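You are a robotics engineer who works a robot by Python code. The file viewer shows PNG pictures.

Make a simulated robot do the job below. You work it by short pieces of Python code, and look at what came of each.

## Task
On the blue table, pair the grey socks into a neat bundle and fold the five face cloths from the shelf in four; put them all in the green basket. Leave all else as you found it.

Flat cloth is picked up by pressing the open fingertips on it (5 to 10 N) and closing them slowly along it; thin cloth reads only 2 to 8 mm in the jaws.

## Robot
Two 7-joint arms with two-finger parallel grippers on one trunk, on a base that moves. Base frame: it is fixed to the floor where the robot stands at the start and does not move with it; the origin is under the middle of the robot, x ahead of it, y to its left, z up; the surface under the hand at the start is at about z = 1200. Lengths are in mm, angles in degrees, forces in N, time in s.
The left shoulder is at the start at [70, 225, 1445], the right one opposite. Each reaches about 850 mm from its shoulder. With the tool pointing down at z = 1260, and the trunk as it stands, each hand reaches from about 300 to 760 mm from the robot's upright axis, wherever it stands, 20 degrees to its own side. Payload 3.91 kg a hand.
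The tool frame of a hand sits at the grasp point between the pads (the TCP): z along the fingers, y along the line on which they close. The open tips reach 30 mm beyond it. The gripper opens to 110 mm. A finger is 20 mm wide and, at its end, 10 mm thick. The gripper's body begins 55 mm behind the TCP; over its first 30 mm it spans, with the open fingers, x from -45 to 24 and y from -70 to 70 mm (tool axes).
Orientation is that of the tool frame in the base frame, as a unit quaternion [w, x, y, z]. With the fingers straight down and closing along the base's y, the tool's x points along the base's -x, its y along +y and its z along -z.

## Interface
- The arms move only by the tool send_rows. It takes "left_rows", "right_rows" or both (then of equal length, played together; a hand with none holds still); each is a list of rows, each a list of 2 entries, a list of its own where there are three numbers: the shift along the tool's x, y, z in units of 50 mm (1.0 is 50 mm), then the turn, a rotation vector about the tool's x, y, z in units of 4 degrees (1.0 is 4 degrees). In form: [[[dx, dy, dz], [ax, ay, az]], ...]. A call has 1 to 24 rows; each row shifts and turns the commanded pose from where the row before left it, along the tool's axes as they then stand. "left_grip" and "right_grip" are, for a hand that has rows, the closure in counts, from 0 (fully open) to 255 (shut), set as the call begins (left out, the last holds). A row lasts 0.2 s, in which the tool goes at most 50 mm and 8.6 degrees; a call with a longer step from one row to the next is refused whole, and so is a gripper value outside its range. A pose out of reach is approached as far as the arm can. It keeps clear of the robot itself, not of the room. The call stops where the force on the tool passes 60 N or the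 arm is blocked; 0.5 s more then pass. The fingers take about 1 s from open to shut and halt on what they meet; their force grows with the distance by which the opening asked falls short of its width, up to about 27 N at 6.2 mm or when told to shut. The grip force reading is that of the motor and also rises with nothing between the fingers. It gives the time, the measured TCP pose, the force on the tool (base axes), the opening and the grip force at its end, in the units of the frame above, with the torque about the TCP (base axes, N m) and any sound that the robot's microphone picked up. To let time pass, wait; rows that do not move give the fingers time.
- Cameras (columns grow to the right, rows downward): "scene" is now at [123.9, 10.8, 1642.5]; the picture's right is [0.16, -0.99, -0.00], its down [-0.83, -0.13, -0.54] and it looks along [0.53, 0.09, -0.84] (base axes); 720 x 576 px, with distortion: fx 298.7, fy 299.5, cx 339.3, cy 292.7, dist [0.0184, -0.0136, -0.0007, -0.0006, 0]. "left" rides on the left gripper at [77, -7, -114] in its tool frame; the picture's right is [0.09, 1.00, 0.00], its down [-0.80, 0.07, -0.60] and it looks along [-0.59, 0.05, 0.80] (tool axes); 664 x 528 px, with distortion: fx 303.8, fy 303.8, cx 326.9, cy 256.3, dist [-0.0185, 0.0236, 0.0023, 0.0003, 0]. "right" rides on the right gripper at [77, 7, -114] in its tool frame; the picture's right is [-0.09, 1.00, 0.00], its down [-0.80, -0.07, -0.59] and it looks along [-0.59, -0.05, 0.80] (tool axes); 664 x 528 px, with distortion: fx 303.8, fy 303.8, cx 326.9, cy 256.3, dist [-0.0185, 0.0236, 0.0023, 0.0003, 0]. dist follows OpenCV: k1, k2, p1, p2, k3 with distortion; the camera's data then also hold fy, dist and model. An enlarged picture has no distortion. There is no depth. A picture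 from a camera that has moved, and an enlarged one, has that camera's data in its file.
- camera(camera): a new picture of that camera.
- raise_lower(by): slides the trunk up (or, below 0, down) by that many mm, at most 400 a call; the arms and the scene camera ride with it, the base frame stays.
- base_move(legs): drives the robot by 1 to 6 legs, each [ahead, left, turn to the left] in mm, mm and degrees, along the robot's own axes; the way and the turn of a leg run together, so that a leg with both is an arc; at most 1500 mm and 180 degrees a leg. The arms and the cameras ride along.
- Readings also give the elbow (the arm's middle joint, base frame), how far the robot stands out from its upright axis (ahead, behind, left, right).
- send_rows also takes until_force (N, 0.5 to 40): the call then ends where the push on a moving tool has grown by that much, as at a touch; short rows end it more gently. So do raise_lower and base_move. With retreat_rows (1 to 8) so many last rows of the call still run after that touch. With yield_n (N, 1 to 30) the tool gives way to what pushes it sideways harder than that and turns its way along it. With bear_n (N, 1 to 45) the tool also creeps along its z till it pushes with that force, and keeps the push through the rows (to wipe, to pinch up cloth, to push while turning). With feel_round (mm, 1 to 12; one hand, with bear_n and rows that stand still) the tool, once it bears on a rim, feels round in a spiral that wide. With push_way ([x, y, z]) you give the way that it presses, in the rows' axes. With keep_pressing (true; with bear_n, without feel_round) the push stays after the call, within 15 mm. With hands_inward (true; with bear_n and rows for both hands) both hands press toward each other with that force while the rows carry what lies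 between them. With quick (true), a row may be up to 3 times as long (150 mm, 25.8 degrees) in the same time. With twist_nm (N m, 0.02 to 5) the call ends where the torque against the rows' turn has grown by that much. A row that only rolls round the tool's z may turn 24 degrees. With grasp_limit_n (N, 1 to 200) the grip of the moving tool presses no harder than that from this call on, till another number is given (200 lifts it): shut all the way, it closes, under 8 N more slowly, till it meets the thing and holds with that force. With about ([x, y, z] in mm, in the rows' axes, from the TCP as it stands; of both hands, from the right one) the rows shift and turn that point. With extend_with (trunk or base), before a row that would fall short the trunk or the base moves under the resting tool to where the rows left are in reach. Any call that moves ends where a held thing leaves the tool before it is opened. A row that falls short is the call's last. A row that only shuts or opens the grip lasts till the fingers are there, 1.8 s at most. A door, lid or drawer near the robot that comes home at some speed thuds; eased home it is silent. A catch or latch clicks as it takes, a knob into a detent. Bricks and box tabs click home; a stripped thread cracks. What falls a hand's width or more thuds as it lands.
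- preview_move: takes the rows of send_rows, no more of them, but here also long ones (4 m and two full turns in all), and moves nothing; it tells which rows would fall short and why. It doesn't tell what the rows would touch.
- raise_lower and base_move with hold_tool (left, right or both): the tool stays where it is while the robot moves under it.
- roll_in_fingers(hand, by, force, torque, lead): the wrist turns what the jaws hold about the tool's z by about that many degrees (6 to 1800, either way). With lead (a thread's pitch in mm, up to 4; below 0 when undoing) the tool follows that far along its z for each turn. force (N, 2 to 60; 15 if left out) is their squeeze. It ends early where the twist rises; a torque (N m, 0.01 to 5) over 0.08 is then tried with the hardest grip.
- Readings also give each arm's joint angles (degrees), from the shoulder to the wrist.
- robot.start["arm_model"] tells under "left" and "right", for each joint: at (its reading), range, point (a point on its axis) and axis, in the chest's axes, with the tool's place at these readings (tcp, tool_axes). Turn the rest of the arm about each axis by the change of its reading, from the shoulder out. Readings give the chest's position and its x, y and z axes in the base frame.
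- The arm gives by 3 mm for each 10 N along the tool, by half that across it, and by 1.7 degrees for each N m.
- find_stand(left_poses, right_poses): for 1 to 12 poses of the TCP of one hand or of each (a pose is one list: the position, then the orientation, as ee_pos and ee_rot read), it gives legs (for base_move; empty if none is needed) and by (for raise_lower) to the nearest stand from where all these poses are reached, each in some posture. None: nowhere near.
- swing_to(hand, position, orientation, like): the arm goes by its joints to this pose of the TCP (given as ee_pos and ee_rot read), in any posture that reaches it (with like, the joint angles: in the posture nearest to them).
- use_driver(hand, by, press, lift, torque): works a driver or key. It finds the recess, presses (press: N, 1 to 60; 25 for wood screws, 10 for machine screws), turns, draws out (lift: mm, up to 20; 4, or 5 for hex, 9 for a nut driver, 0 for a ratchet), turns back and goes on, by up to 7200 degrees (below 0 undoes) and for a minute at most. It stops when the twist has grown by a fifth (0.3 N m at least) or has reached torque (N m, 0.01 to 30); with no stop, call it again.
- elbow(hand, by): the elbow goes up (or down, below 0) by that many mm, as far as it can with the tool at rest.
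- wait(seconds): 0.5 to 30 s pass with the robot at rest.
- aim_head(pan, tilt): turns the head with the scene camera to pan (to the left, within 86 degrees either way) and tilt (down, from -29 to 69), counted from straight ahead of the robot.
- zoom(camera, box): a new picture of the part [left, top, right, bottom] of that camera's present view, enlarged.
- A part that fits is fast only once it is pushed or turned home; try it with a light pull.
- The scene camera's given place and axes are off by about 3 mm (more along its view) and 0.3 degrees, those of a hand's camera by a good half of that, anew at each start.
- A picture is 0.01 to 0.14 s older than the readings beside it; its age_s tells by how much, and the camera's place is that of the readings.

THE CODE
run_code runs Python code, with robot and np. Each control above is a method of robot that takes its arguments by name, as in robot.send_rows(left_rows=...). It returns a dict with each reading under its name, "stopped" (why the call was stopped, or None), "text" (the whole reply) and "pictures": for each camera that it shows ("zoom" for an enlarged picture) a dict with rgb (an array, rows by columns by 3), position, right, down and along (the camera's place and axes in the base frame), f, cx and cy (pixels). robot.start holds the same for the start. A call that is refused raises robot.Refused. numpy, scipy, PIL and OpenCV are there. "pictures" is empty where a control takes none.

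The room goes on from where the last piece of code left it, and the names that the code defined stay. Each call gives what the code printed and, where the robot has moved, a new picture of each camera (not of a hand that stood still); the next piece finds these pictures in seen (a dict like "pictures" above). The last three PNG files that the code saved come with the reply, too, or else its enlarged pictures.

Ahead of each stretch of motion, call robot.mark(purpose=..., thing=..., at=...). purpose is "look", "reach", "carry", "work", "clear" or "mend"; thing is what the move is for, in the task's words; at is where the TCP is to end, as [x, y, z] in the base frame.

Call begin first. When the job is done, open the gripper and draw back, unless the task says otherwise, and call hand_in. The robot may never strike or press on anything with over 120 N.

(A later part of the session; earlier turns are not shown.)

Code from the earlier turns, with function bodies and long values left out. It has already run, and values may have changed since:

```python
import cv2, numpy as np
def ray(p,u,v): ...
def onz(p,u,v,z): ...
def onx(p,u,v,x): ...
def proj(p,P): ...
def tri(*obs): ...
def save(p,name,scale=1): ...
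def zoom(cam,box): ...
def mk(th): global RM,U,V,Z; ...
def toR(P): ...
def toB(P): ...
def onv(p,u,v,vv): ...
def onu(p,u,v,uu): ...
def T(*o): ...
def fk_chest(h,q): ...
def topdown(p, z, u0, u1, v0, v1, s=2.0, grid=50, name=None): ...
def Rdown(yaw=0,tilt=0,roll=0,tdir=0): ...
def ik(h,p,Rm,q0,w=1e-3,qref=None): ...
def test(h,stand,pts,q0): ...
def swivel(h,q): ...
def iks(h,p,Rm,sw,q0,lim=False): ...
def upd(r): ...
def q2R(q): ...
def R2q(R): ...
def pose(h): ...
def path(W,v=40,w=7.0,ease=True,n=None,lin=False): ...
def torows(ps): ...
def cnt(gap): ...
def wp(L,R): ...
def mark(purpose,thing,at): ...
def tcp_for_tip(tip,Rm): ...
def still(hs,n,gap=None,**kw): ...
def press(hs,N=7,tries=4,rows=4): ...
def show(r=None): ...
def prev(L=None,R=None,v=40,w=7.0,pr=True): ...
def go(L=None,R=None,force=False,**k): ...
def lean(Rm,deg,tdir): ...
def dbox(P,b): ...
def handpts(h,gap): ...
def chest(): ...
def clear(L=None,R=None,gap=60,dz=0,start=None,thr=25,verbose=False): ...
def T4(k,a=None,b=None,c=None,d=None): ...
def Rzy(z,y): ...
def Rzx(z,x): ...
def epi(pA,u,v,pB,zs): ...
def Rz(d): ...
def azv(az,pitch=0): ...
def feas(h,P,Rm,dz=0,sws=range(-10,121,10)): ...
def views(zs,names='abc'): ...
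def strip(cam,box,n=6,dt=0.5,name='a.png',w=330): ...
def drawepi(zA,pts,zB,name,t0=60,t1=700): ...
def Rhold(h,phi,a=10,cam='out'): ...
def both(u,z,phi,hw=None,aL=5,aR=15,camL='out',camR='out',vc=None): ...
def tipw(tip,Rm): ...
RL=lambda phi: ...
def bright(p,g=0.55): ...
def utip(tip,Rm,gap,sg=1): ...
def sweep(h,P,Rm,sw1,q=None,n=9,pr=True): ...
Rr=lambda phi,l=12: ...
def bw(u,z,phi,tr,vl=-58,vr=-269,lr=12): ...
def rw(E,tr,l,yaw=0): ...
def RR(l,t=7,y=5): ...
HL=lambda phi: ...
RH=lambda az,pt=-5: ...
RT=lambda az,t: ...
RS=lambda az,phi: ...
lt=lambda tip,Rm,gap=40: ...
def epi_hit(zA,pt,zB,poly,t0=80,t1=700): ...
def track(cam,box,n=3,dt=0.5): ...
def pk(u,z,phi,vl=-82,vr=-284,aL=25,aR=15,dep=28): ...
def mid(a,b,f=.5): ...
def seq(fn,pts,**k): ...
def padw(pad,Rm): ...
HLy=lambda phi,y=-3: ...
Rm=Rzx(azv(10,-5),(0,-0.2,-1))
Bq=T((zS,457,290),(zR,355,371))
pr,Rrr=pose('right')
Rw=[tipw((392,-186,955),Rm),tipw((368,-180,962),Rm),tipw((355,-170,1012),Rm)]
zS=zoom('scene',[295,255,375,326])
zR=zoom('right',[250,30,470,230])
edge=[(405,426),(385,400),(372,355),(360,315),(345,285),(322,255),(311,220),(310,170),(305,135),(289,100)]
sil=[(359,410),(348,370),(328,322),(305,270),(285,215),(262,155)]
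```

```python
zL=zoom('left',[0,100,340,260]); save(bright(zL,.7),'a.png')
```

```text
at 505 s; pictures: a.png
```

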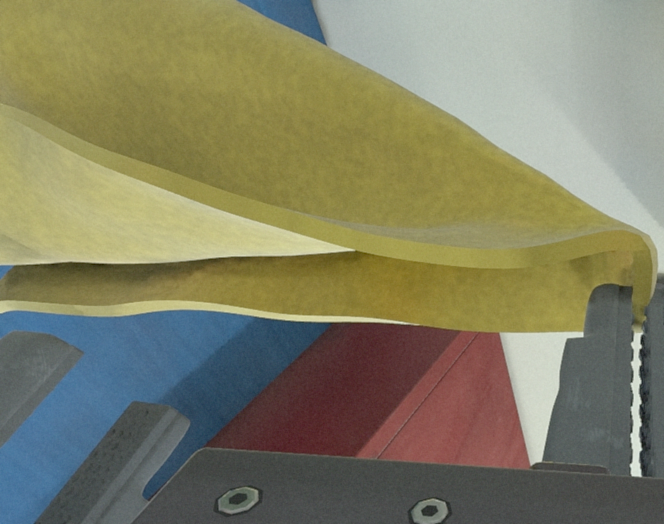

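```python
eL=[(-10,303),(20,306),(90,311),(170,305),(230,311),(300,318),(415,324),(500,331),(585,331)]
for pt in [(217,135),(232,185),(243,250),(245,320),(247,390),(257,450),(270,520)]: print('edge',epi_hit(zR,pt,zL,eL,100,350))
sL=[(0,265),(100,262),(200,258),(300,254),(355,250)]
for pt in [(275,130),(280,200),(287,280),(295,360),(301,440),(303,520)]: print('C sil',epi_hit(zR,pt,zL,sL,100,350))
```

```text
edge (array([ 381., -178.,  952.]), np.float64(0.1))
edge (array([ 379., -174.,  960.]), np.float64(0.2))
edge (array([ 380., -171.,  972.]), np.float64(0.5))
edge (array([ 383., -168.,  987.]), np.float64(0.3))
edge (array([ 387., -165., 1004.]), np.float64(0.2))
edge (array([ 386., -161., 1018.]), np.float64(0.3))
edge (array([ 385., -156., 1037.]), np.float64(0.3))
C sil (array([ 392., -164.,  950.]), np.float64(0.8))
C sil (array([ 393., -161.,  963.]), np.float64(0.3))
C sil (array([ 394., -157.,  980.]), np.float64(0.3))
C sil (array([ 395., -152.,  998.]), np.float64(0.6))
C sil (array([ 397., -147., 1019.]), np.float64(0.4))
C sil (array([ 400., -142., 1044.]), np.float64(0.6))
at 505 s; pictures: none, as the robot has not moved
```

```python
Rw=[tipw(t,Rm) for t in [(378,-172,1023),(391,-170.5,1015),(401,-172,998),(407,-176,978),(408,-180,960)]]
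go(R=Rw,v=10)
zS=zoom('scene',[295,255,375,326]); zR=zoom('right',[220,90,440,265]); zL=zoom('left',[0,100,200,260])
save(zS,'a.png'); save(zR,'b.png'); save(bright(zL,.7),'c.png')
```

```text
t 507.5 stopped: None | sound: []
  left [ 375.9 -128.  1183.9] z [0.91, -0.23, -0.34] y [0.33, -0.09, 0.94] F [ 0.1  1.  -2.6] gap 2.4 gf 26.9 q [43, 46, -76, 134, 34, -67, -50] elb [ 109.  249. 1192.]
  right [ 378.6 -184.9  963. ] z [0.98, 0.17, -0.09] y [-0.19, 0.96, -0.2] F [-1.6  2.4  2.2] gap 26.9 gf 0.2 q [-14, 2, -37, 94, 27, 6, -14] elb [-103. -403. 1055.]
at 508 s; pictures: scene, right, a.png, b.png, c.png
```

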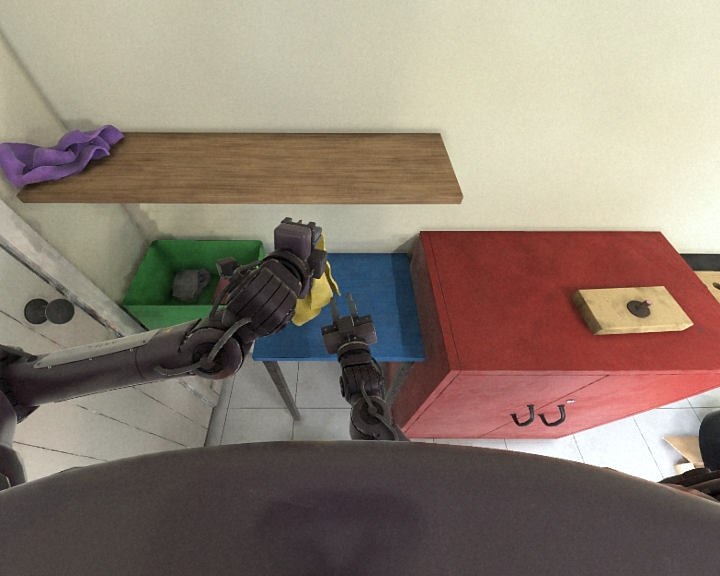

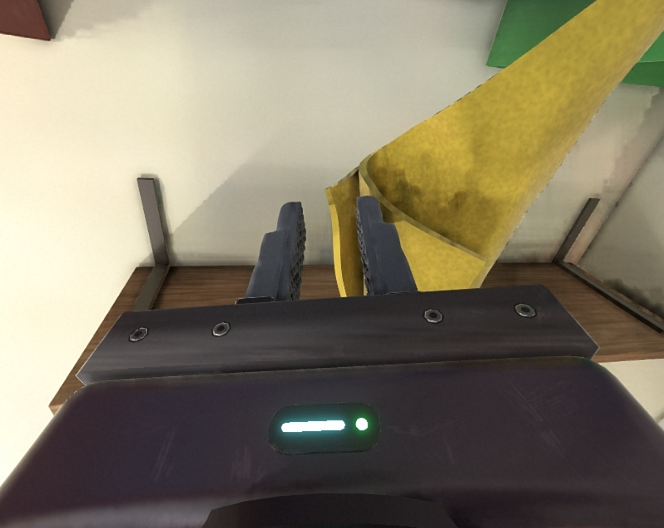

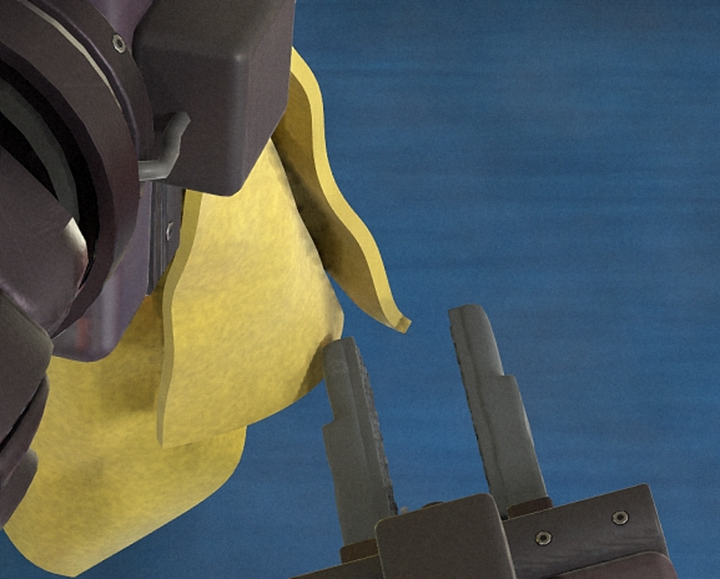

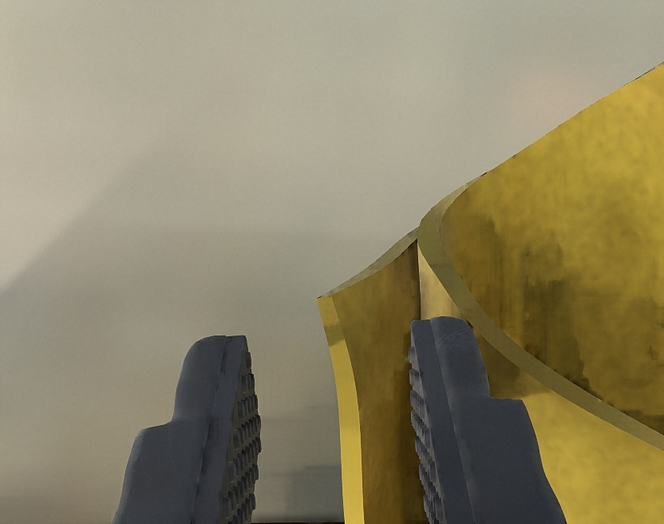

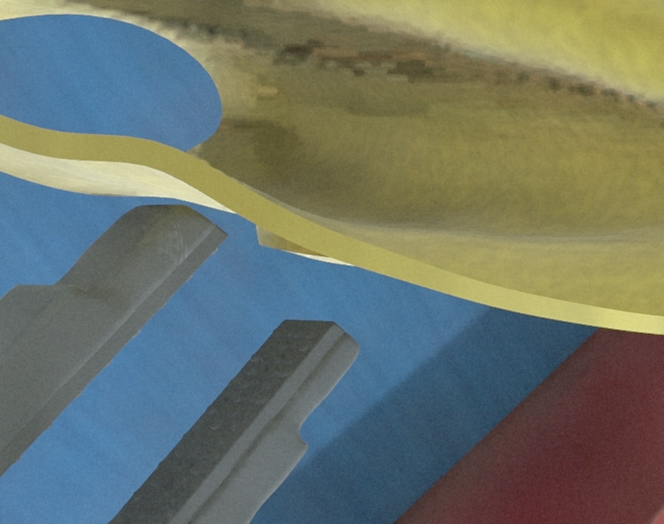

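```python
pr,Rrr=pose('right')
for o in [((zS,402,327),(zR,324,297)),((zL,259,243),(zR,331,295)),((zL,259,243),(zS,399,331))]:
    X=T(*o); print(X,(Rrr.T@(X[0]-pr)).round(1))
for pt in [(350,283),(380,260),(412,236)]:
    X=epi_hit(zR,pt,zS,[(397,332),(375,322),(352,303),(332,278),(315,250)],100,350); print(X,(Rrr.T@(X[0]-pr)).round(0))
for pt in [(520,378),(480,340),(445,300),(424,262),(418,235)]:
    X=epi_hit(zR,pt,zS,[(245,425),(290,405),(322,380),(340,345),(344,315),(330,280),(310,230)],100,350); print('C',X,(Rrr.T@(X[0]-pr)).round(0))
for az in (35,45,55): print(az,feas('right',(385,-205,958),RH(az),sws=range(0,61,30)))
```

```text
(array([ 421.3, -179.1,  951.6]), [0.5, 0.5]) [ 7.6 -0.3 43.9]
(array([ 418.9, -176.8,  949.8]), [1.2, 1.2]) [ 9.1  2.8 42.1]
(array([ 421.8, -178.2,  946.3]), [1.5, 1.5]) [12.6  1.5 45.1]
(array([ 424., -173.,  949.]), np.float64(0.3)) [ 9.  6. 48.]
(array([ 432., -166.,  947.]), np.float64(0.2)) [ 9. 11. 57.]
(array([ 451., -154.,  947.]), np.float64(0.1)) [ 5. 19. 78.]
C (array([ 394., -149.,  955.]), np.float64(0.4)) [-1. 33. 22.]
C (array([ 401., -155.,  951.]), np.float64(0.1)) [ 4. 27. 28.]
C (array([ 411., -159.,  948.]), np.float64(0.3)) [ 8. 22. 38.]
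C (array([ 420., -161.,  943.]), np.float64(0.3)) [12. 19. 47.]
C (array([ 425., -161.,  940.]), np.float64(0.1)) [15. 19. 52.]
35 [(0, [-15, -1, -8, 94, -27, 3, -7]), (30, [-6, 22, -34, 96, 1, 7, 14]), (60, [15, 37, -69, 94, 29, 2, 36])]
45 [(0, [-10, -2, -1, 90, -44, 1, -8]), (30, [-5, 21, -26, 93, -17, 10, 13]), (60, [14, 39, -61, 93, 14, 11, 35])]
55 [(0, [-3, -2, 6, 83, -60, -2, -10]), (30, [-1, 20, -20, 88, -34, 14, 9]), (60, [14, 38, -55, 90, -1, 19, 33])]
at 508 s; pictures: none, as the robot has not moved
```

```python
def LP(tip,az,rho,t):
    Rm=Rz(az)@Rdown(rho,t); return (np.array(tip,float)-27*Rm[:,2],Rm)
for az,t,z in [(-14,45,1150),(-25,45,1150),(-35,45,1150),(-35,50,1160),(-25,40,1140)]:
    w=LP((400,-125,z),az,6-az,t); print(az,t,z,feas('left',*w,sws=range(0,91,15)))
for a in (25,40):
  for P,ph in [((305,-65,1085),48),((250,-65,950),30),((495,-65,840),35),((325,-65,835),48)]:
    print(a,P,feas('left',P,Rhold('left',ph,a,'in'),sws=range(0,61,30)))
```

```text
-14 45 1150 [(0, [11, -13, -8, 125, -59, -96, 70]), (15, [11, 3, -23, 128, -13, -93, 44]), (30, [21, 15, -42, 127, 39, -94, 14]), (45, [36, 22, -58, 123, 76, -100, -4])]
-25 45 1150 [(0, [6, -8, -19, 128, 6, -92, 18]), (15, [17, 4, -34, 126, 56, -95, -10]), (75, [60, 39, -52, 123, -82, -43, 157]), (90, [77, 45, -71, 124, -71, -36, 162])]
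-35 45 1150 [(0, [13, -7, -24, 125, 53, -99, -19]), (15, [23, 5, -34, 121, 82, -105, -32]), (75, [58, 45, -51, 123, -72, -33, 152]), (90, [77, 51, -73, 124, -61, -27, 157])]
-35 50 1160 [(0, [15, -6, -26, 125, 73, -97, -36]), (60, [42, 39, -33, 125, -76, -40, 143]), (75, [55, 49, -50, 126, -65, -34, 148]), (90, [76, 55, -74, 127, -53, -29, 154])]
-25 40 1140 [(0, [8, -9, -17, 126, 0, -97, 23]), (15, [17, 4, -32, 124, 44, -99, -1]), (30, [29, 14, -45, 121, 76, -105, -16]), (90, [77, 42, -71, 121, -76, -33, 164])]
25 (305, -65, 1085) [(0, [-15, -1, 10, 137, -71, -55, 151]), (30, [-14, 28, -2, 138, -53, -47, 165])]
25 (250, -65, 950) [(0, [-27, 0, 7, 125, -61, -54, 141]), (30, [-23, 28, -8, 126, -47, -45, 160])]
25 (495, -65, 840) [(0, [16, -2, 5, 62, -33, -41, 107]), (30, [21, 14, -20, 62, -35, -28, 134]), (60, [32, 27, -50, 63, -29, -16, 160])]
25 (325, -65, 835) [(0, [-21, 0, 1, 96, -28, -24, 102]), (30, [-16, 24, -22, 97, -12, -18, 124]), (60, [1, 43, -53, 97, 5, -17, 147])]
40 (305, -65, 1085) [(30, [-14, 27, 6, 132, -63, -25, 165])]
40 (250, -65, 950) [(0, [-19, -1, 17, 117, -83, -39, 150]), (30, [-22, 26, 0, 120, -60, -25, 160])]
40 (495, -65, 840) [(0, [25, 0, 18, 44, -53, -36, 105]), (30, [27, 12, -11, 45, -51, -15, 127]), (60, [34, 24, -44, 50, -39, 4, 152])]
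40 (325, -65, 835) [(0, [-13, -1, 13, 85, -55, -19, 105]), (30, [-13, 22, -12, 88, -36, -5, 124]), (60, [-1, 42, -43, 91, -12, 2, 146])]
at 508 s; pictures: none, as the robot has not moved
```

```python
Lw=[LP((402,-132,1178),-14,-65,72),LP((405,-125,1178),-14,-25,72),LP((405,-120,1178),-14,16,72)]
Rw=[tipw((372,-188,960),Rm if False else pose('right')[1]),tipw((325,-200,962),RH(15)),tipw((305,-200,962),RH(18))]
print(prev(Lw,Rw)); clear(Lw,Rw,gap=27)
print(feas('left',*Lw[-1],sws=range(0,91,15)))
for P,t,l in [((310,-62,1060),45,25),((265,-62,930),30,22),((505,-62,825),25,20),((325,-62,820),18,25)]:
    Rm_=lean(Rdown(0,t),l,-90); print(P,feas('left',tcp_for_tip(P,Rm_),Rm_,sws=range(0,61,30)))
```

```text
True
left ikerr 0.0 N 17 j4min 133 j4max 134 j6min -67 end [ 15.  34. -50. 134.  36. -59.  29.] {}
right ikerr 0.0 N 17 j4min 94 j4max 109 j6min 6 end [-38.   1. -23. 109.   2.  12. -12.] {}
[(0, [-9, -3, -30, 134, 27, -51, -8]), (15, [-3, 10, -35, 134, 31, -53, 4]), (30, [5, 23, -42, 134, 35, -56, 16]), (45, [16, 34, -51, 134, 36, -59, 30]), (60, [29, 44, -63, 134, 36, -61, 45]), (75, [48, 51, -80, 134, 31, -64, 63]), (90, [72, 54, -100, 135, 22, -66, 86])]
(310, -62, 1060) [(0, [-26, 1, 2, 142, -44, -61, 59]), (30, [-20, 30, -6, 142, -38, -56, 83]), (60, [-6, 58, -24, 143, -27, -52, 105])]
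(265, -62, 930) [(0, [-31, 1, 3, 129, -45, -58, 51]), (30, [-26, 29, -10, 129, -38, -51, 75]), (60, [-9, 55, -33, 130, -26, -45, 96])]
(505, -62, 825) [(0, [18, -3, 3, 66, -28, -55, 29]), (30, [24, 13, -19, 63, -40, -42, 60]), (60, [35, 25, -48, 63, -40, -27, 86])]
(325, -62, 820) [(0, [-9, -1, 8, 96, -56, -57, 51]), (30, [-5, 22, -13, 96, -52, -43, 75]), (60, [10, 42, -41, 98, -42, -29, 96])]
at 508 s; pictures: scene
```

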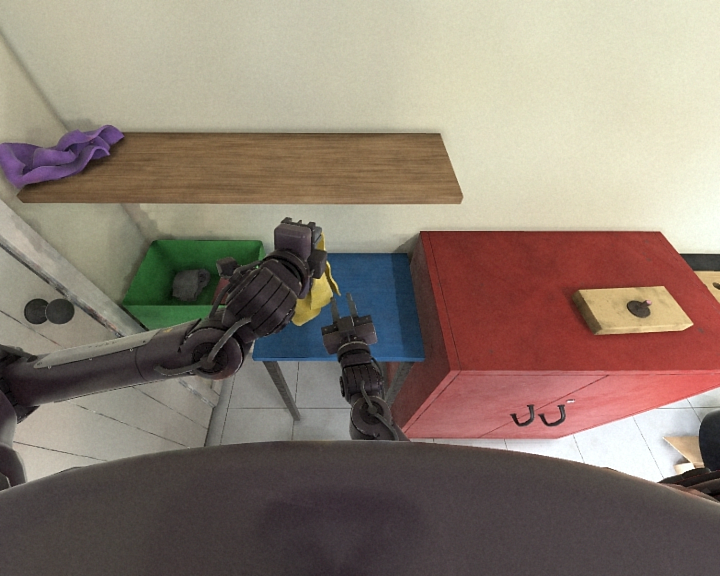

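```python
Lw=[LP((402,-132,1174),-14,-70,69),LP((406,-124,1165),-12,-28,63),LP((410,-115,1156),-10,14,58)]
print(prev(Lw,Rw)); clear(Lw,Rw,gap=27)
mark('mend','yellow face cloth',Lw[-1][0])
go(Lw,Rw,v=25,w=6.5)
r=upd(robot.wait(seconds=2.0))
zS=zoom('scene',[265,225,395,355]); save(zS,'a.png')
zR=zoom('right',[170,0,490,254]); save(zR,'b.png')
```

```text
True
left ikerr 0.0 N 17 j4min 131 j4max 134 j6min -78 end [ 19.  28. -45. 131.  25. -78.  34.] {}
right ikerr 0.0 N 17 j4min 94 j4max 109 j6min 6 end [-38.   1. -23. 109.   3.  12. -12.] {}
t 511.4 stopped: None | sound: []
  left [ 386.8 -112.8 1169.6] z [0.83, -0.14, -0.53] y [0.04, 0.98, -0.2] F [ 0.3  0.9 -0.8] gap 2.4 gf 26.9 q [23, 22, -54, 129, 64, -77, -1] elb [  76.  143. 1093.]
  right [ 277.2 -209.5  964.4] z [0.95, 0.31, -0.08] y [-0.31, 0.95, -0.0] F [-2.1  2.1  1.1] gap 26.9 gf 0.0 q [-30, 14, -37, 109, 22, 11, -2] elb [-179. -469. 1088.]
at 514 s; pictures: scene, right, left, a.png, b.png
```

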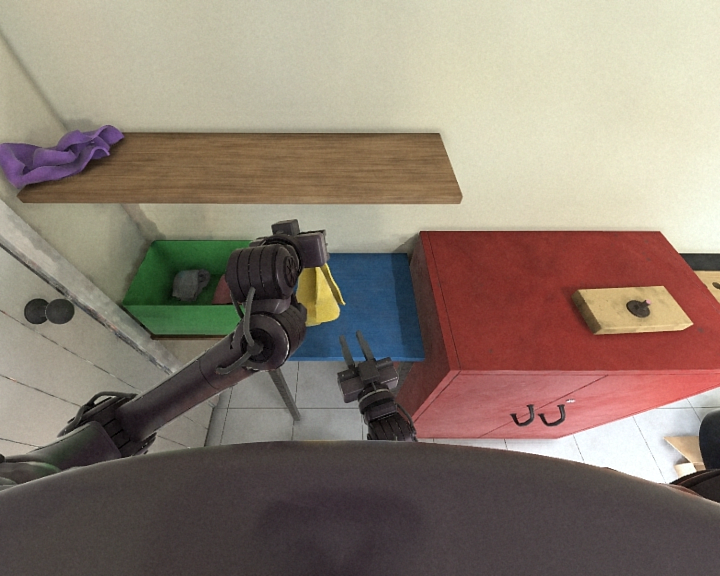

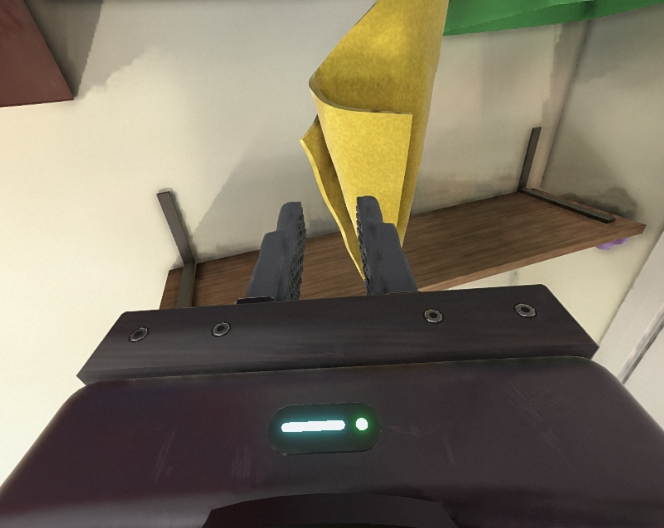

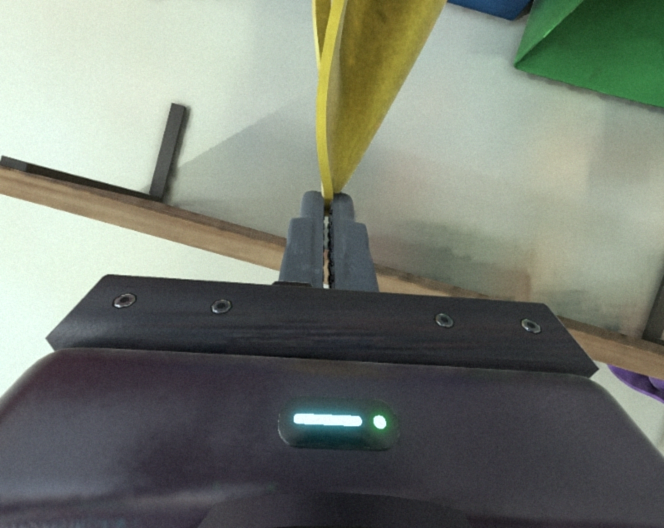

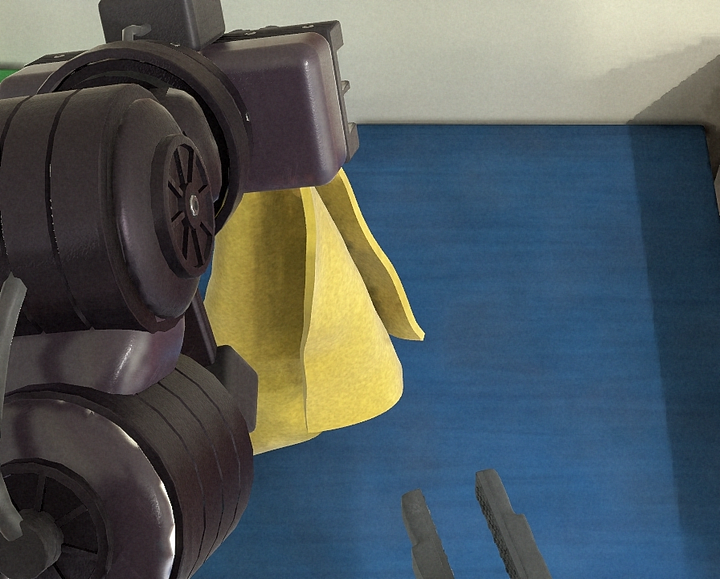

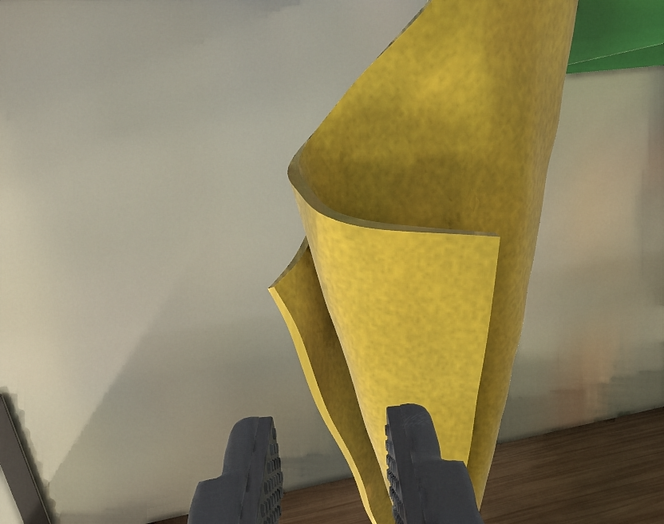

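```python
print('B',T((zS,422,337),(zR,270,288))); print('C',T((zS,306,432),(zR,499,237)))
for pt in [(282,275),(295,257),(305,240)]: print('B e2',epi_hit(zR,pt,zS,[(420,341),(400,338),(388,332),(375,310)],100,400))
for pt in [(290,320),(312,385),(340,440),(360,500)]: print('B e1',epi_hit(zR,pt,zS,[(422,337),(408,305),(393,270),(370,235),(345,180)],100,400))
for pt in [(440,233),(380,228),(330,217),(300,196),(288,172)]: print('C e2',epi_hit(zR,pt,zS,[(306,432),(345,426),(380,414),(398,402),(403,380),(398,355),(385,325)],100,400))
zS=zoom('scene',[300,262,370,332]); zR=zoom('right',[270,50,450,230]); save(zS,'a.png'); save(zR,'b.png')
```

```text
B (array([ 410.9, -189.2,  942.3]), [0.4, 0.4])
C (array([ 357.8, -125.2,  927.9]), [3.2, 3.2])
B e2 (array([ 412., -183.,  938.]), np.float64(0.2))
B e2 (array([ 417., -176.,  933.]), np.float64(0.1))
B e2 (array([ 428., -168.,  929.]), np.float64(0.2))
B e1 (array([ 433., -177.,  961.]), np.float64(0.2))
B e1 (array([ 425., -172.,  989.]), np.float64(0.1))
B e1 (array([ 427., -161., 1019.]), np.float64(0.1))
B e1 (array([ 421., -154., 1051.]), np.float64(0.2))
C e2 (array([ 364., -140.,  925.]), np.float64(0.2))
C e2 (array([ 371., -158.,  922.]), np.float64(0.5))
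C e2 (array([ 381., -172.,  917.]), np.float64(0.2))
C e2 (array([ 394., -178.,  911.]), np.float64(0.1))
C e2 (array([ 404., -179.,  904.]), np.float64(0.1))
at 516 s; pictures: a.png, b.png
```

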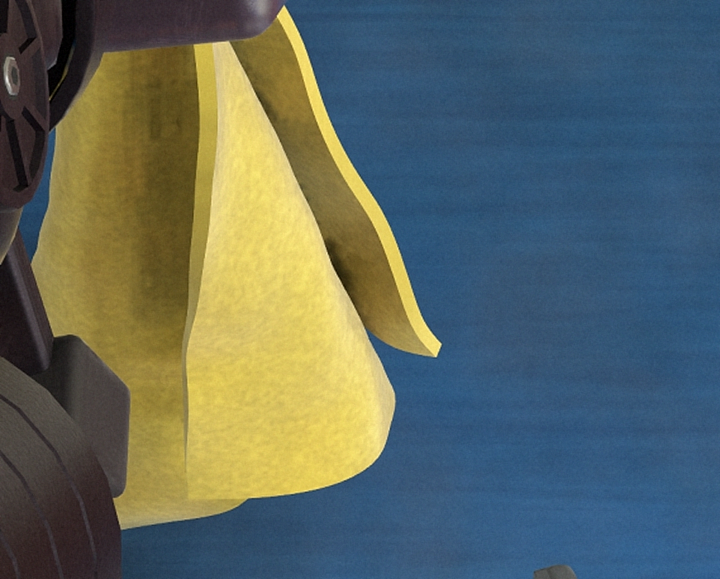

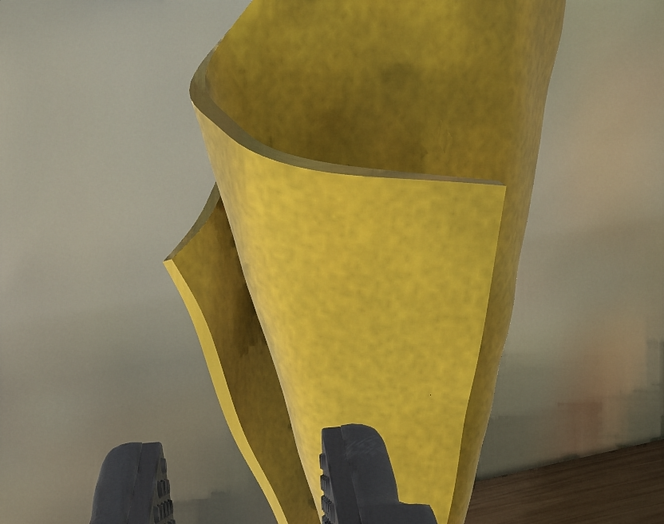

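```python
Rm=RH(56)
Rw=[tipw((350,-232,955),RH(38)),tipw((398,-224,949),Rm)]
print(prev(None,Rw)); clear(None,Rw,gap=27)
mark('reach','yellow face cloth',(408,-210,950))
go(R=Rw,gr=22,v=30)
zS=zoom('scene',[305,275,375,331]); zR=zoom('right',[240,70,430,220]); save(zS,'a.png'); save(zR,'b.png')
```

```text
True
right ikerr 0.0 N 7 j4min 88 j4max 109 j6min 10 end [  3.  34. -32.  88. -22.  23.  21.] {}
t 519.2 stopped: None | sound: []
  left [ 387.  -113.4 1169.6] z [0.84, -0.15, -0.53] y [0.04, 0.98, -0.2] F [ 0.3  1.  -1.7] gap 2.4 gf 27.0 q [23, 22, -55, 129, 64, -77, -1] elb [  76.  145. 1094.]
  right [ 381.2 -248.8  951.3] z [0.56, 0.83, -0.09] y [-0.83, 0.56, 0.01] F [-3.1  0.   0.2] gap 22.1 gf 0.1 q [2, 35, -33, 90, -20, 23, 22] elb [ -17. -569. 1099.]
at 519 s; pictures: scene, right, a.png, b.png
```

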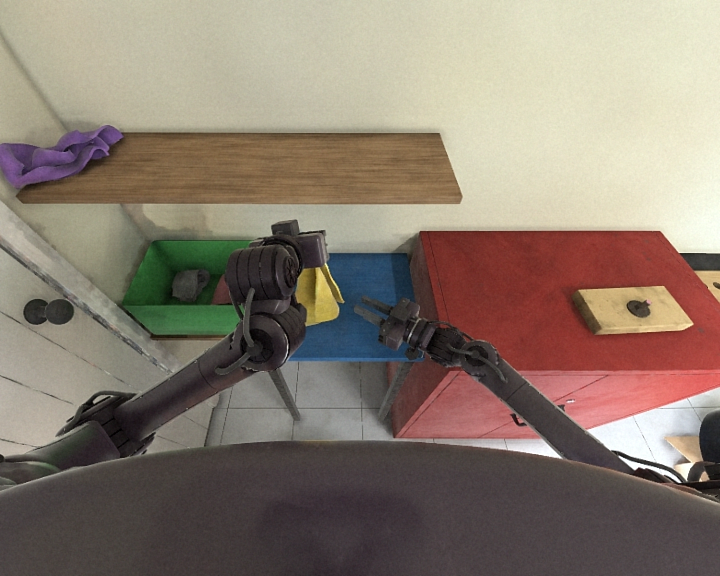

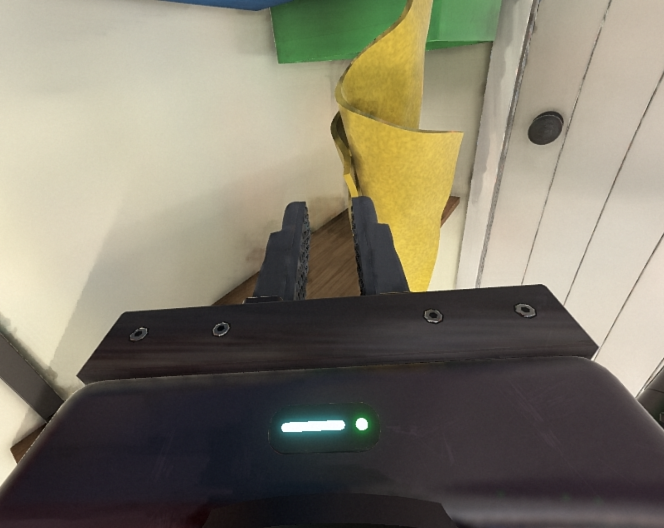

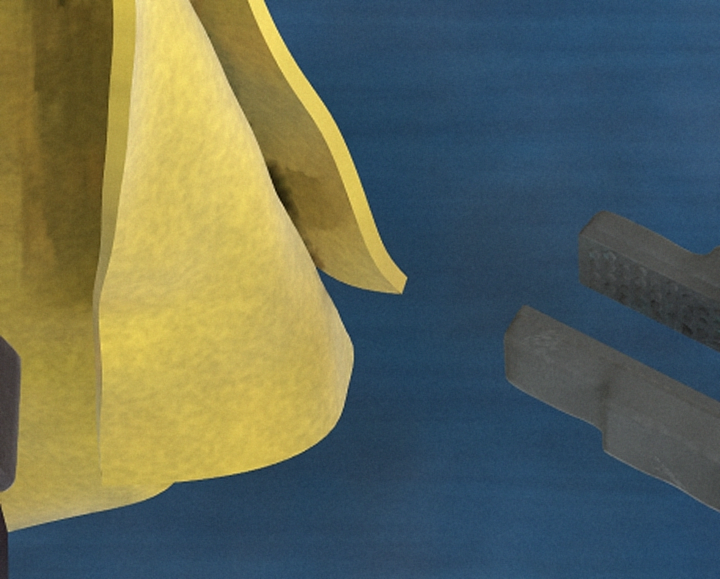

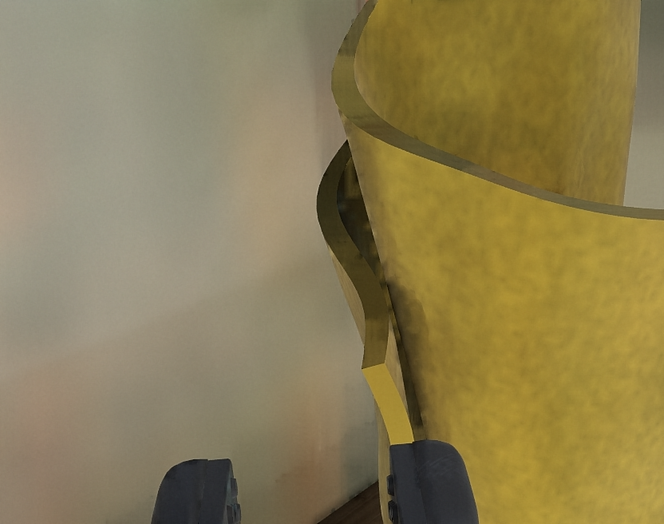

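```python
pr,Rrr=pose('right')
X=T((zS,405,285),(zR,373,367)); print(X,(Rrr.T@(X[0]-pr)).round(1))
for pt in [(387,330),(386,295),(368,260)]:
    X=epi_hit(zR,pt,zS,[(402,293),(370,291),(345,284),(320,270),(300,245)],100,350); print('low',X,(Rrr.T@(X[0]-pr)).round(0))
for pt in [(390,400),(402,440)]:
    X=epi_hit(zR,pt,zS,[(405,285),(385,255),(365,215),(350,170),(325,115)],100,350); print('top',X,(Rrr.T@(X[0]-pr)).round(0))
for pt in [(360,170),(375,235),(392,300),(410,370),(425,430)]:
    X=epi_hit(zR,pt,zS,[(353,350),(335,305),(318,268),(290,215),(265,160),(230,80)],100,350); print('Csil',X,(Rrr.T@(X[0]-pr)).round(0))
```

```text
(array([ 406.7, -190.6,  939.8]), [1.2, 1.2]) [ 6.2 11.3 63.2]
low (array([ 415., -169.,  939.]), np.float64(0.2)) [ 5. 17. 86.]
low (array([ 415., -170.,  932.]), np.float64(9.3)) [12. 16. 86.]
low (array([ 419., -169.,  926.]), np.float64(10.6)) [18. 13. 89.]
top (array([ 403., -190.,  945.]), np.float64(8.4)) [ 1. 15. 61.]
top (array([ 400., -191.,  952.]), np.float64(0.7)) [-6. 17. 58.]
Csil (array([ 414., -177.,  909.]), np.float64(0.1)) [36. 13. 81.]
Csil (array([ 413., -175.,  920.]), np.float64(0.3)) [25. 15. 81.]
Csil (array([ 412., -173.,  932.]), np.float64(0.1)) [12. 17. 81.]
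Csil (array([ 410., -170.,  946.]), np.float64(0.4)) [-2. 20. 82.]
Csil (array([ 409., -167.,  959.]), np.float64(0.3)) [-15.  23.  82.]
at 519 s; pictures: none, as the robot has not moved
```

```python
tipg=pr+Rrr@np.array([-1,8.5,75.5]); zz=azv(66,-5); yy=np.cross(zz,[0,0,-1.]); yy/=np.linalg.norm(yy)
Rm=Rzx(zz,np.array([0,0,-1.])-0.3*yy); print(tipg.round(1),Rm.round(2))
go(R=[tipw(tipg-22*zz,Rm),tipw(tipg,Rm)],v=12)
zS=zoom('scene',[305,275,375,331]); zR=zoom('right',[240,110,430,260]); save(zS,'a.png'); save(zR,'b.png')
```

```text
[ 416.3 -181.6  945.9] [[ 0.2 -0.9  0.4]
 [-0.2  0.4  0.9]
 [-0.9 -0.3 -0.1]]
t 522.4 stopped: None | sound: []
  left [ 387.1 -113.2 1169.6] z [0.84, -0.15, -0.53] y [0.04, 0.98, -0.2] F [ 0.2  1.1 -1.8] gap 2.4 gf 26.5 q [24, 23, -55, 129, 64, -78, -1] elb [  77.  145. 1095.]
  right [ 404.1 -208.4  948.2] z [0.41, 0.91, -0.09] y [-0.88, 0.37, -0.29] F [-3.2  2.6  0.1] gap 22.1 gf 0.1 q [17, 32, -44, 79, -25, 28, 6] elb [  47. -554. 1105.]
at 522 s; pictures: scene, right, a.png, b.png
```

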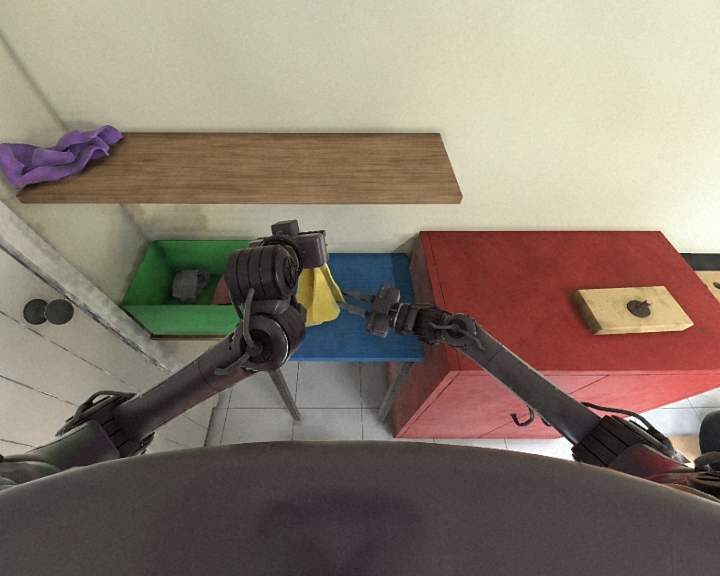

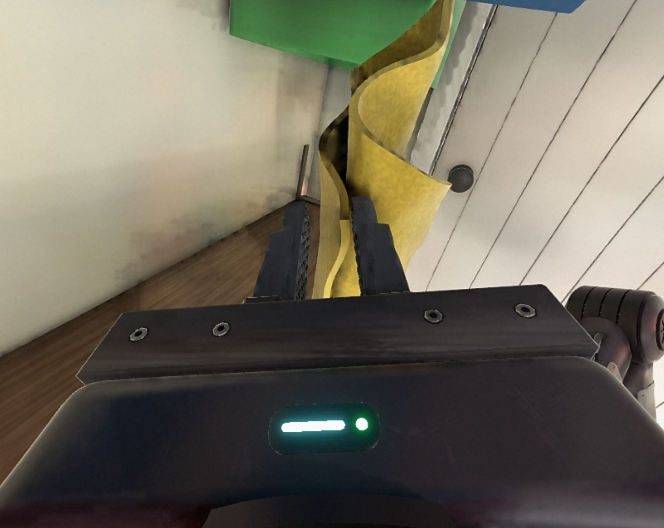

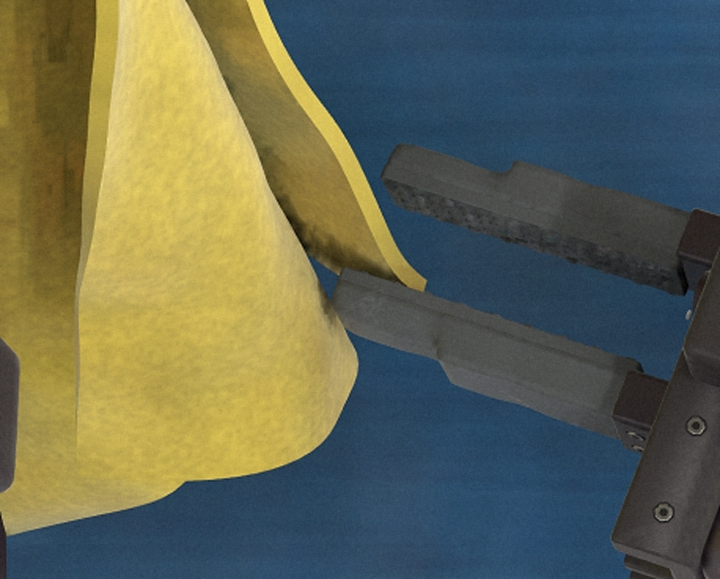

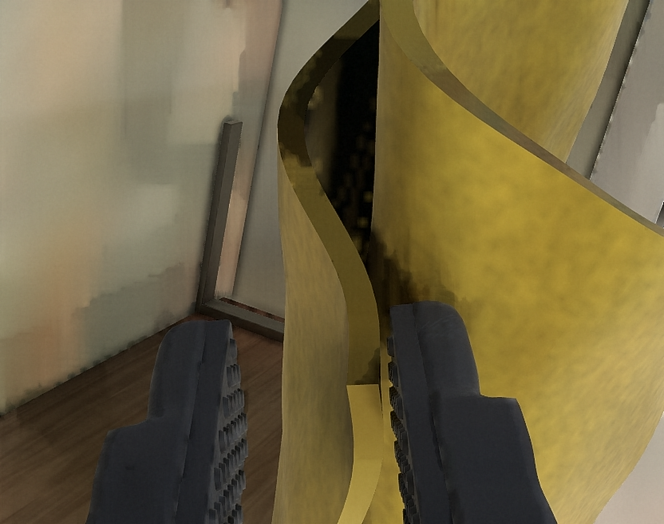

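```python
r=still(['right'],1,gap=0); show(r)
zS=zoom('scene',[305,275,375,331]); zR=zoom('right',[240,110,430,260]); save(zS,'a.png'); save(zR,'b.png')
def yk(u,z,phi,vl=-58,vr=-286,aL=30,aR=15,dl=12,dr=18):
    """(u,z): top edge; pads near the tips"""
    e2=np.array([np.sin(np.radians(phi)),0,-np.cos(np.radians(phi))])
    Ra=Rhold('left',phi,aL); Rb=Rhold('right',phi,aR)
    return tipw(np.array([u,vl,z])+dl*e2,Ra),tipw(np.array([u,vr,z])+dr*e2,Rb)
l,r_=yk(310,1075,48,vl=-62,vr=-280)
Lw=[LP((375,-100,1135),-16,-30,60),l]
Rw=[tipw((380,-240,990),mid(pose('right')[1],r_[1])),r_]
pa=path(wp(Lw,Rw),30,7,True)
print([round(np.linalg.norm(a[0]+28*a[1][:,2]-b[0]-22*b[1][:,2])) for a,b in zip(pa['left'],pa['right'])])
print(prev(Lw,Rw)); clear(Lw,Rw,gap=5)
```

```text
t 525.2 stopped: None | sound: []
  left [ 387.  -113.2 1169.6] z [0.84, -0.15, -0.53] y [0.04, 0.98, -0.2] F [ 0.3  1.1 -1.9] gap 2.4 gf 26.5 q [24, 23, -55, 129, 64, -78, -1] elb [  77.  145. 1094.]
  right [ 404.5 -208.8  948.5] z [0.4, 0.91, -0.09] y [-0.89, 0.36, -0.29] F [-2.8  1.6  0.8] gap 2.7 gf 26.9 q [18, 32, -44, 78, -26, 29, 6] elb [  49. -554. 1106.]
[220, 219, 217, 214, 211, 208, 206, 203, 201, 199, 198, 198, 200, 204, 211, 218, 221]
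True
left ikerr 0.0 N 16 j4min 129 j4max 140 j6min -77 end [-16.  56.  -6. 139. -36. -30.  -4.] {}
right ikerr 0.0 N 16 j4min 77 j4max 140 j6min -58 end [ 26.  62. -53. 140. -29. -58.  12.] {}
at 526 s; pictures: scene, right, a.png, b.png
```

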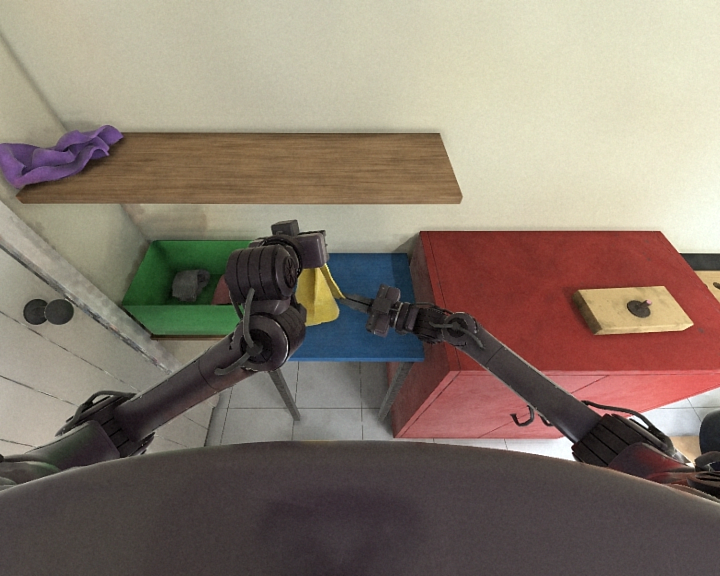

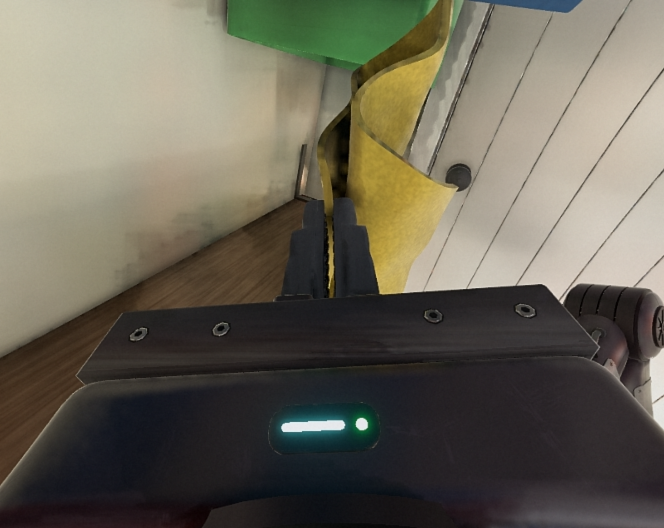

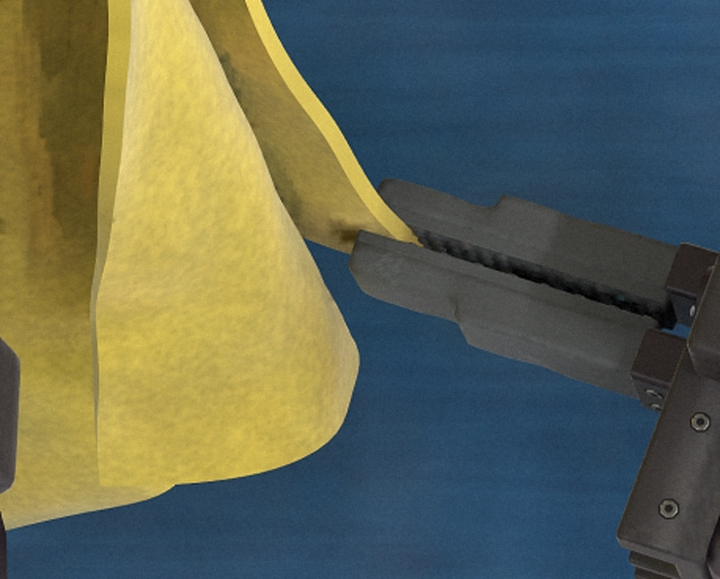

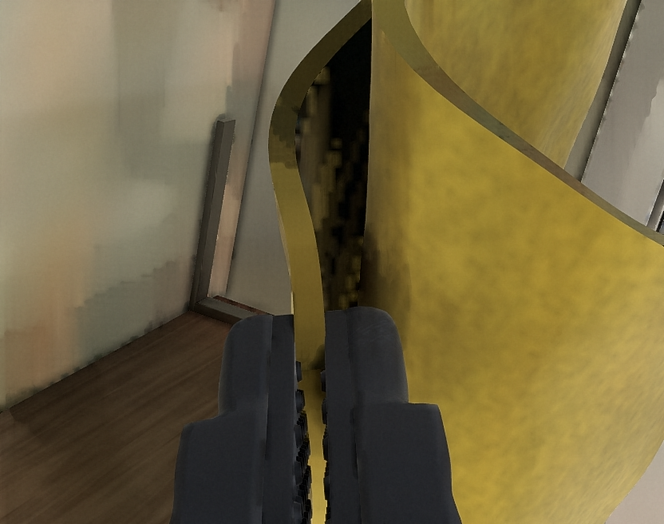

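```python
mark('work','yellow face cloth',l[0])
go(Lw,Rw,v=30)
zS=zoom('scene',[230,230,450,406]); save(zS,'a.png')
```

```text
t 530.1 stopped: None | sound: []
  left [ 299.4  -46.8 1084.2] z [0.65, -0.5, -0.58] y [0.67, 0.01, 0.74] F [-0.   0.1 -1.2] gap 2.4 gf 27.7 q [-16, 14, 12, 137, -70, -40, -18] elb [-109.  120. 1065.]
  right [ 301.4 -286.3 1082.7] z [0.72, 0.26, -0.65] y [-0.67, -0.0, -0.74] F [-1.9  0.9  0. ] gap 2.7 gf 27.2 q [14, 58, -41, 141, -30, -60, 6] elb [  11. -652. 1187.]
at 530 s; pictures: scene, right, left, a.png
```

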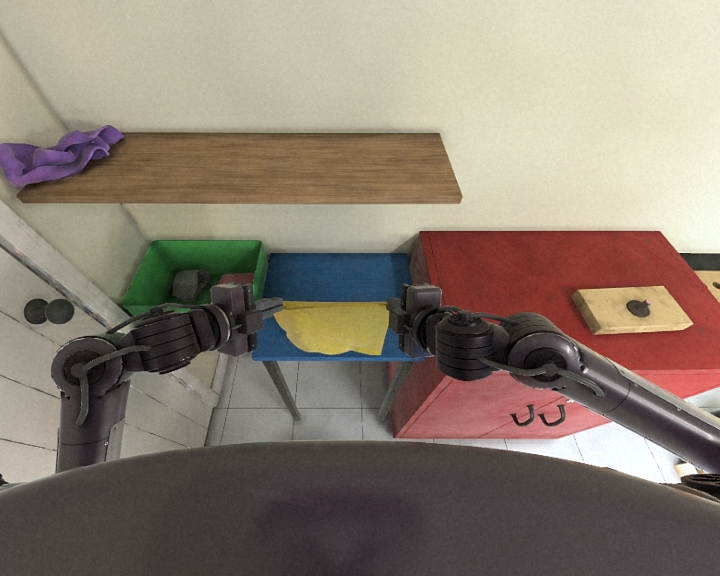

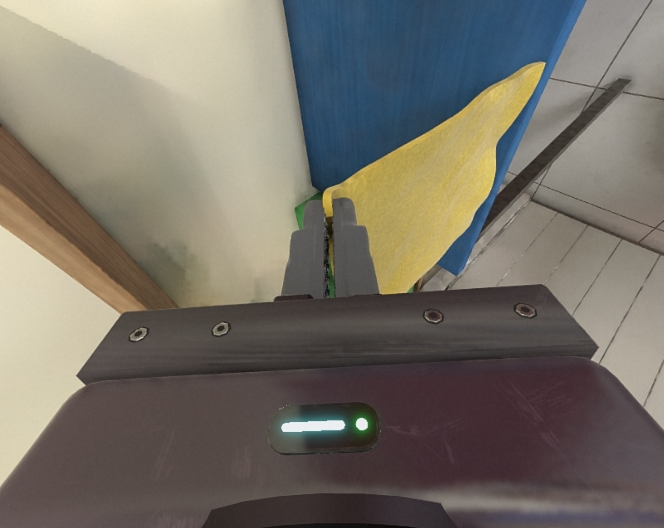

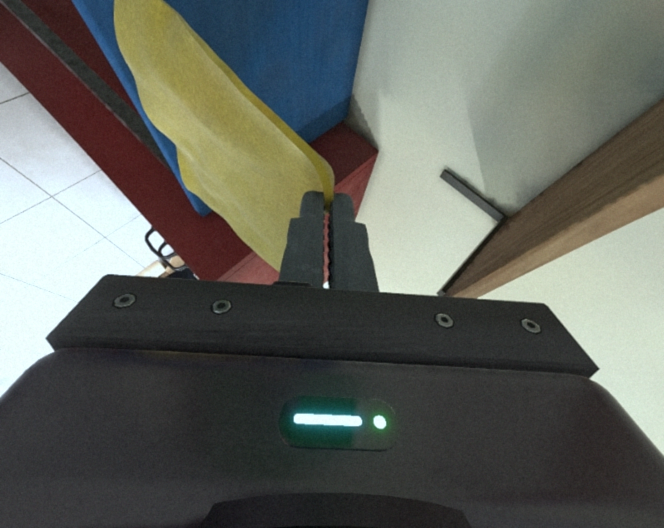

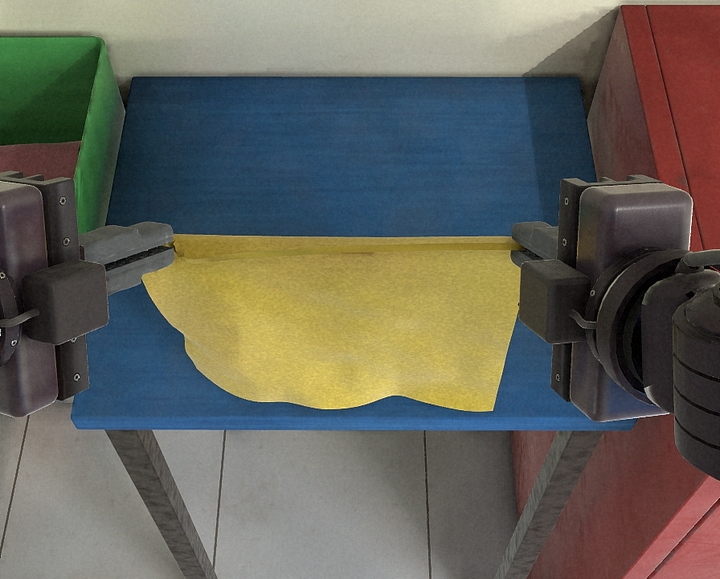

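```python
zL=zoom('left',[60,0,360,238]); save(bright(zL,.75),'a.png')
zS=zoom('scene',[262,290,352,362]); save(zS,'b.png')
zR=zoom('right',[380,40,600,300]); save(zR,'c.png')
```

```text
at 531 s; pictures: a.png, b.png, c.png
```

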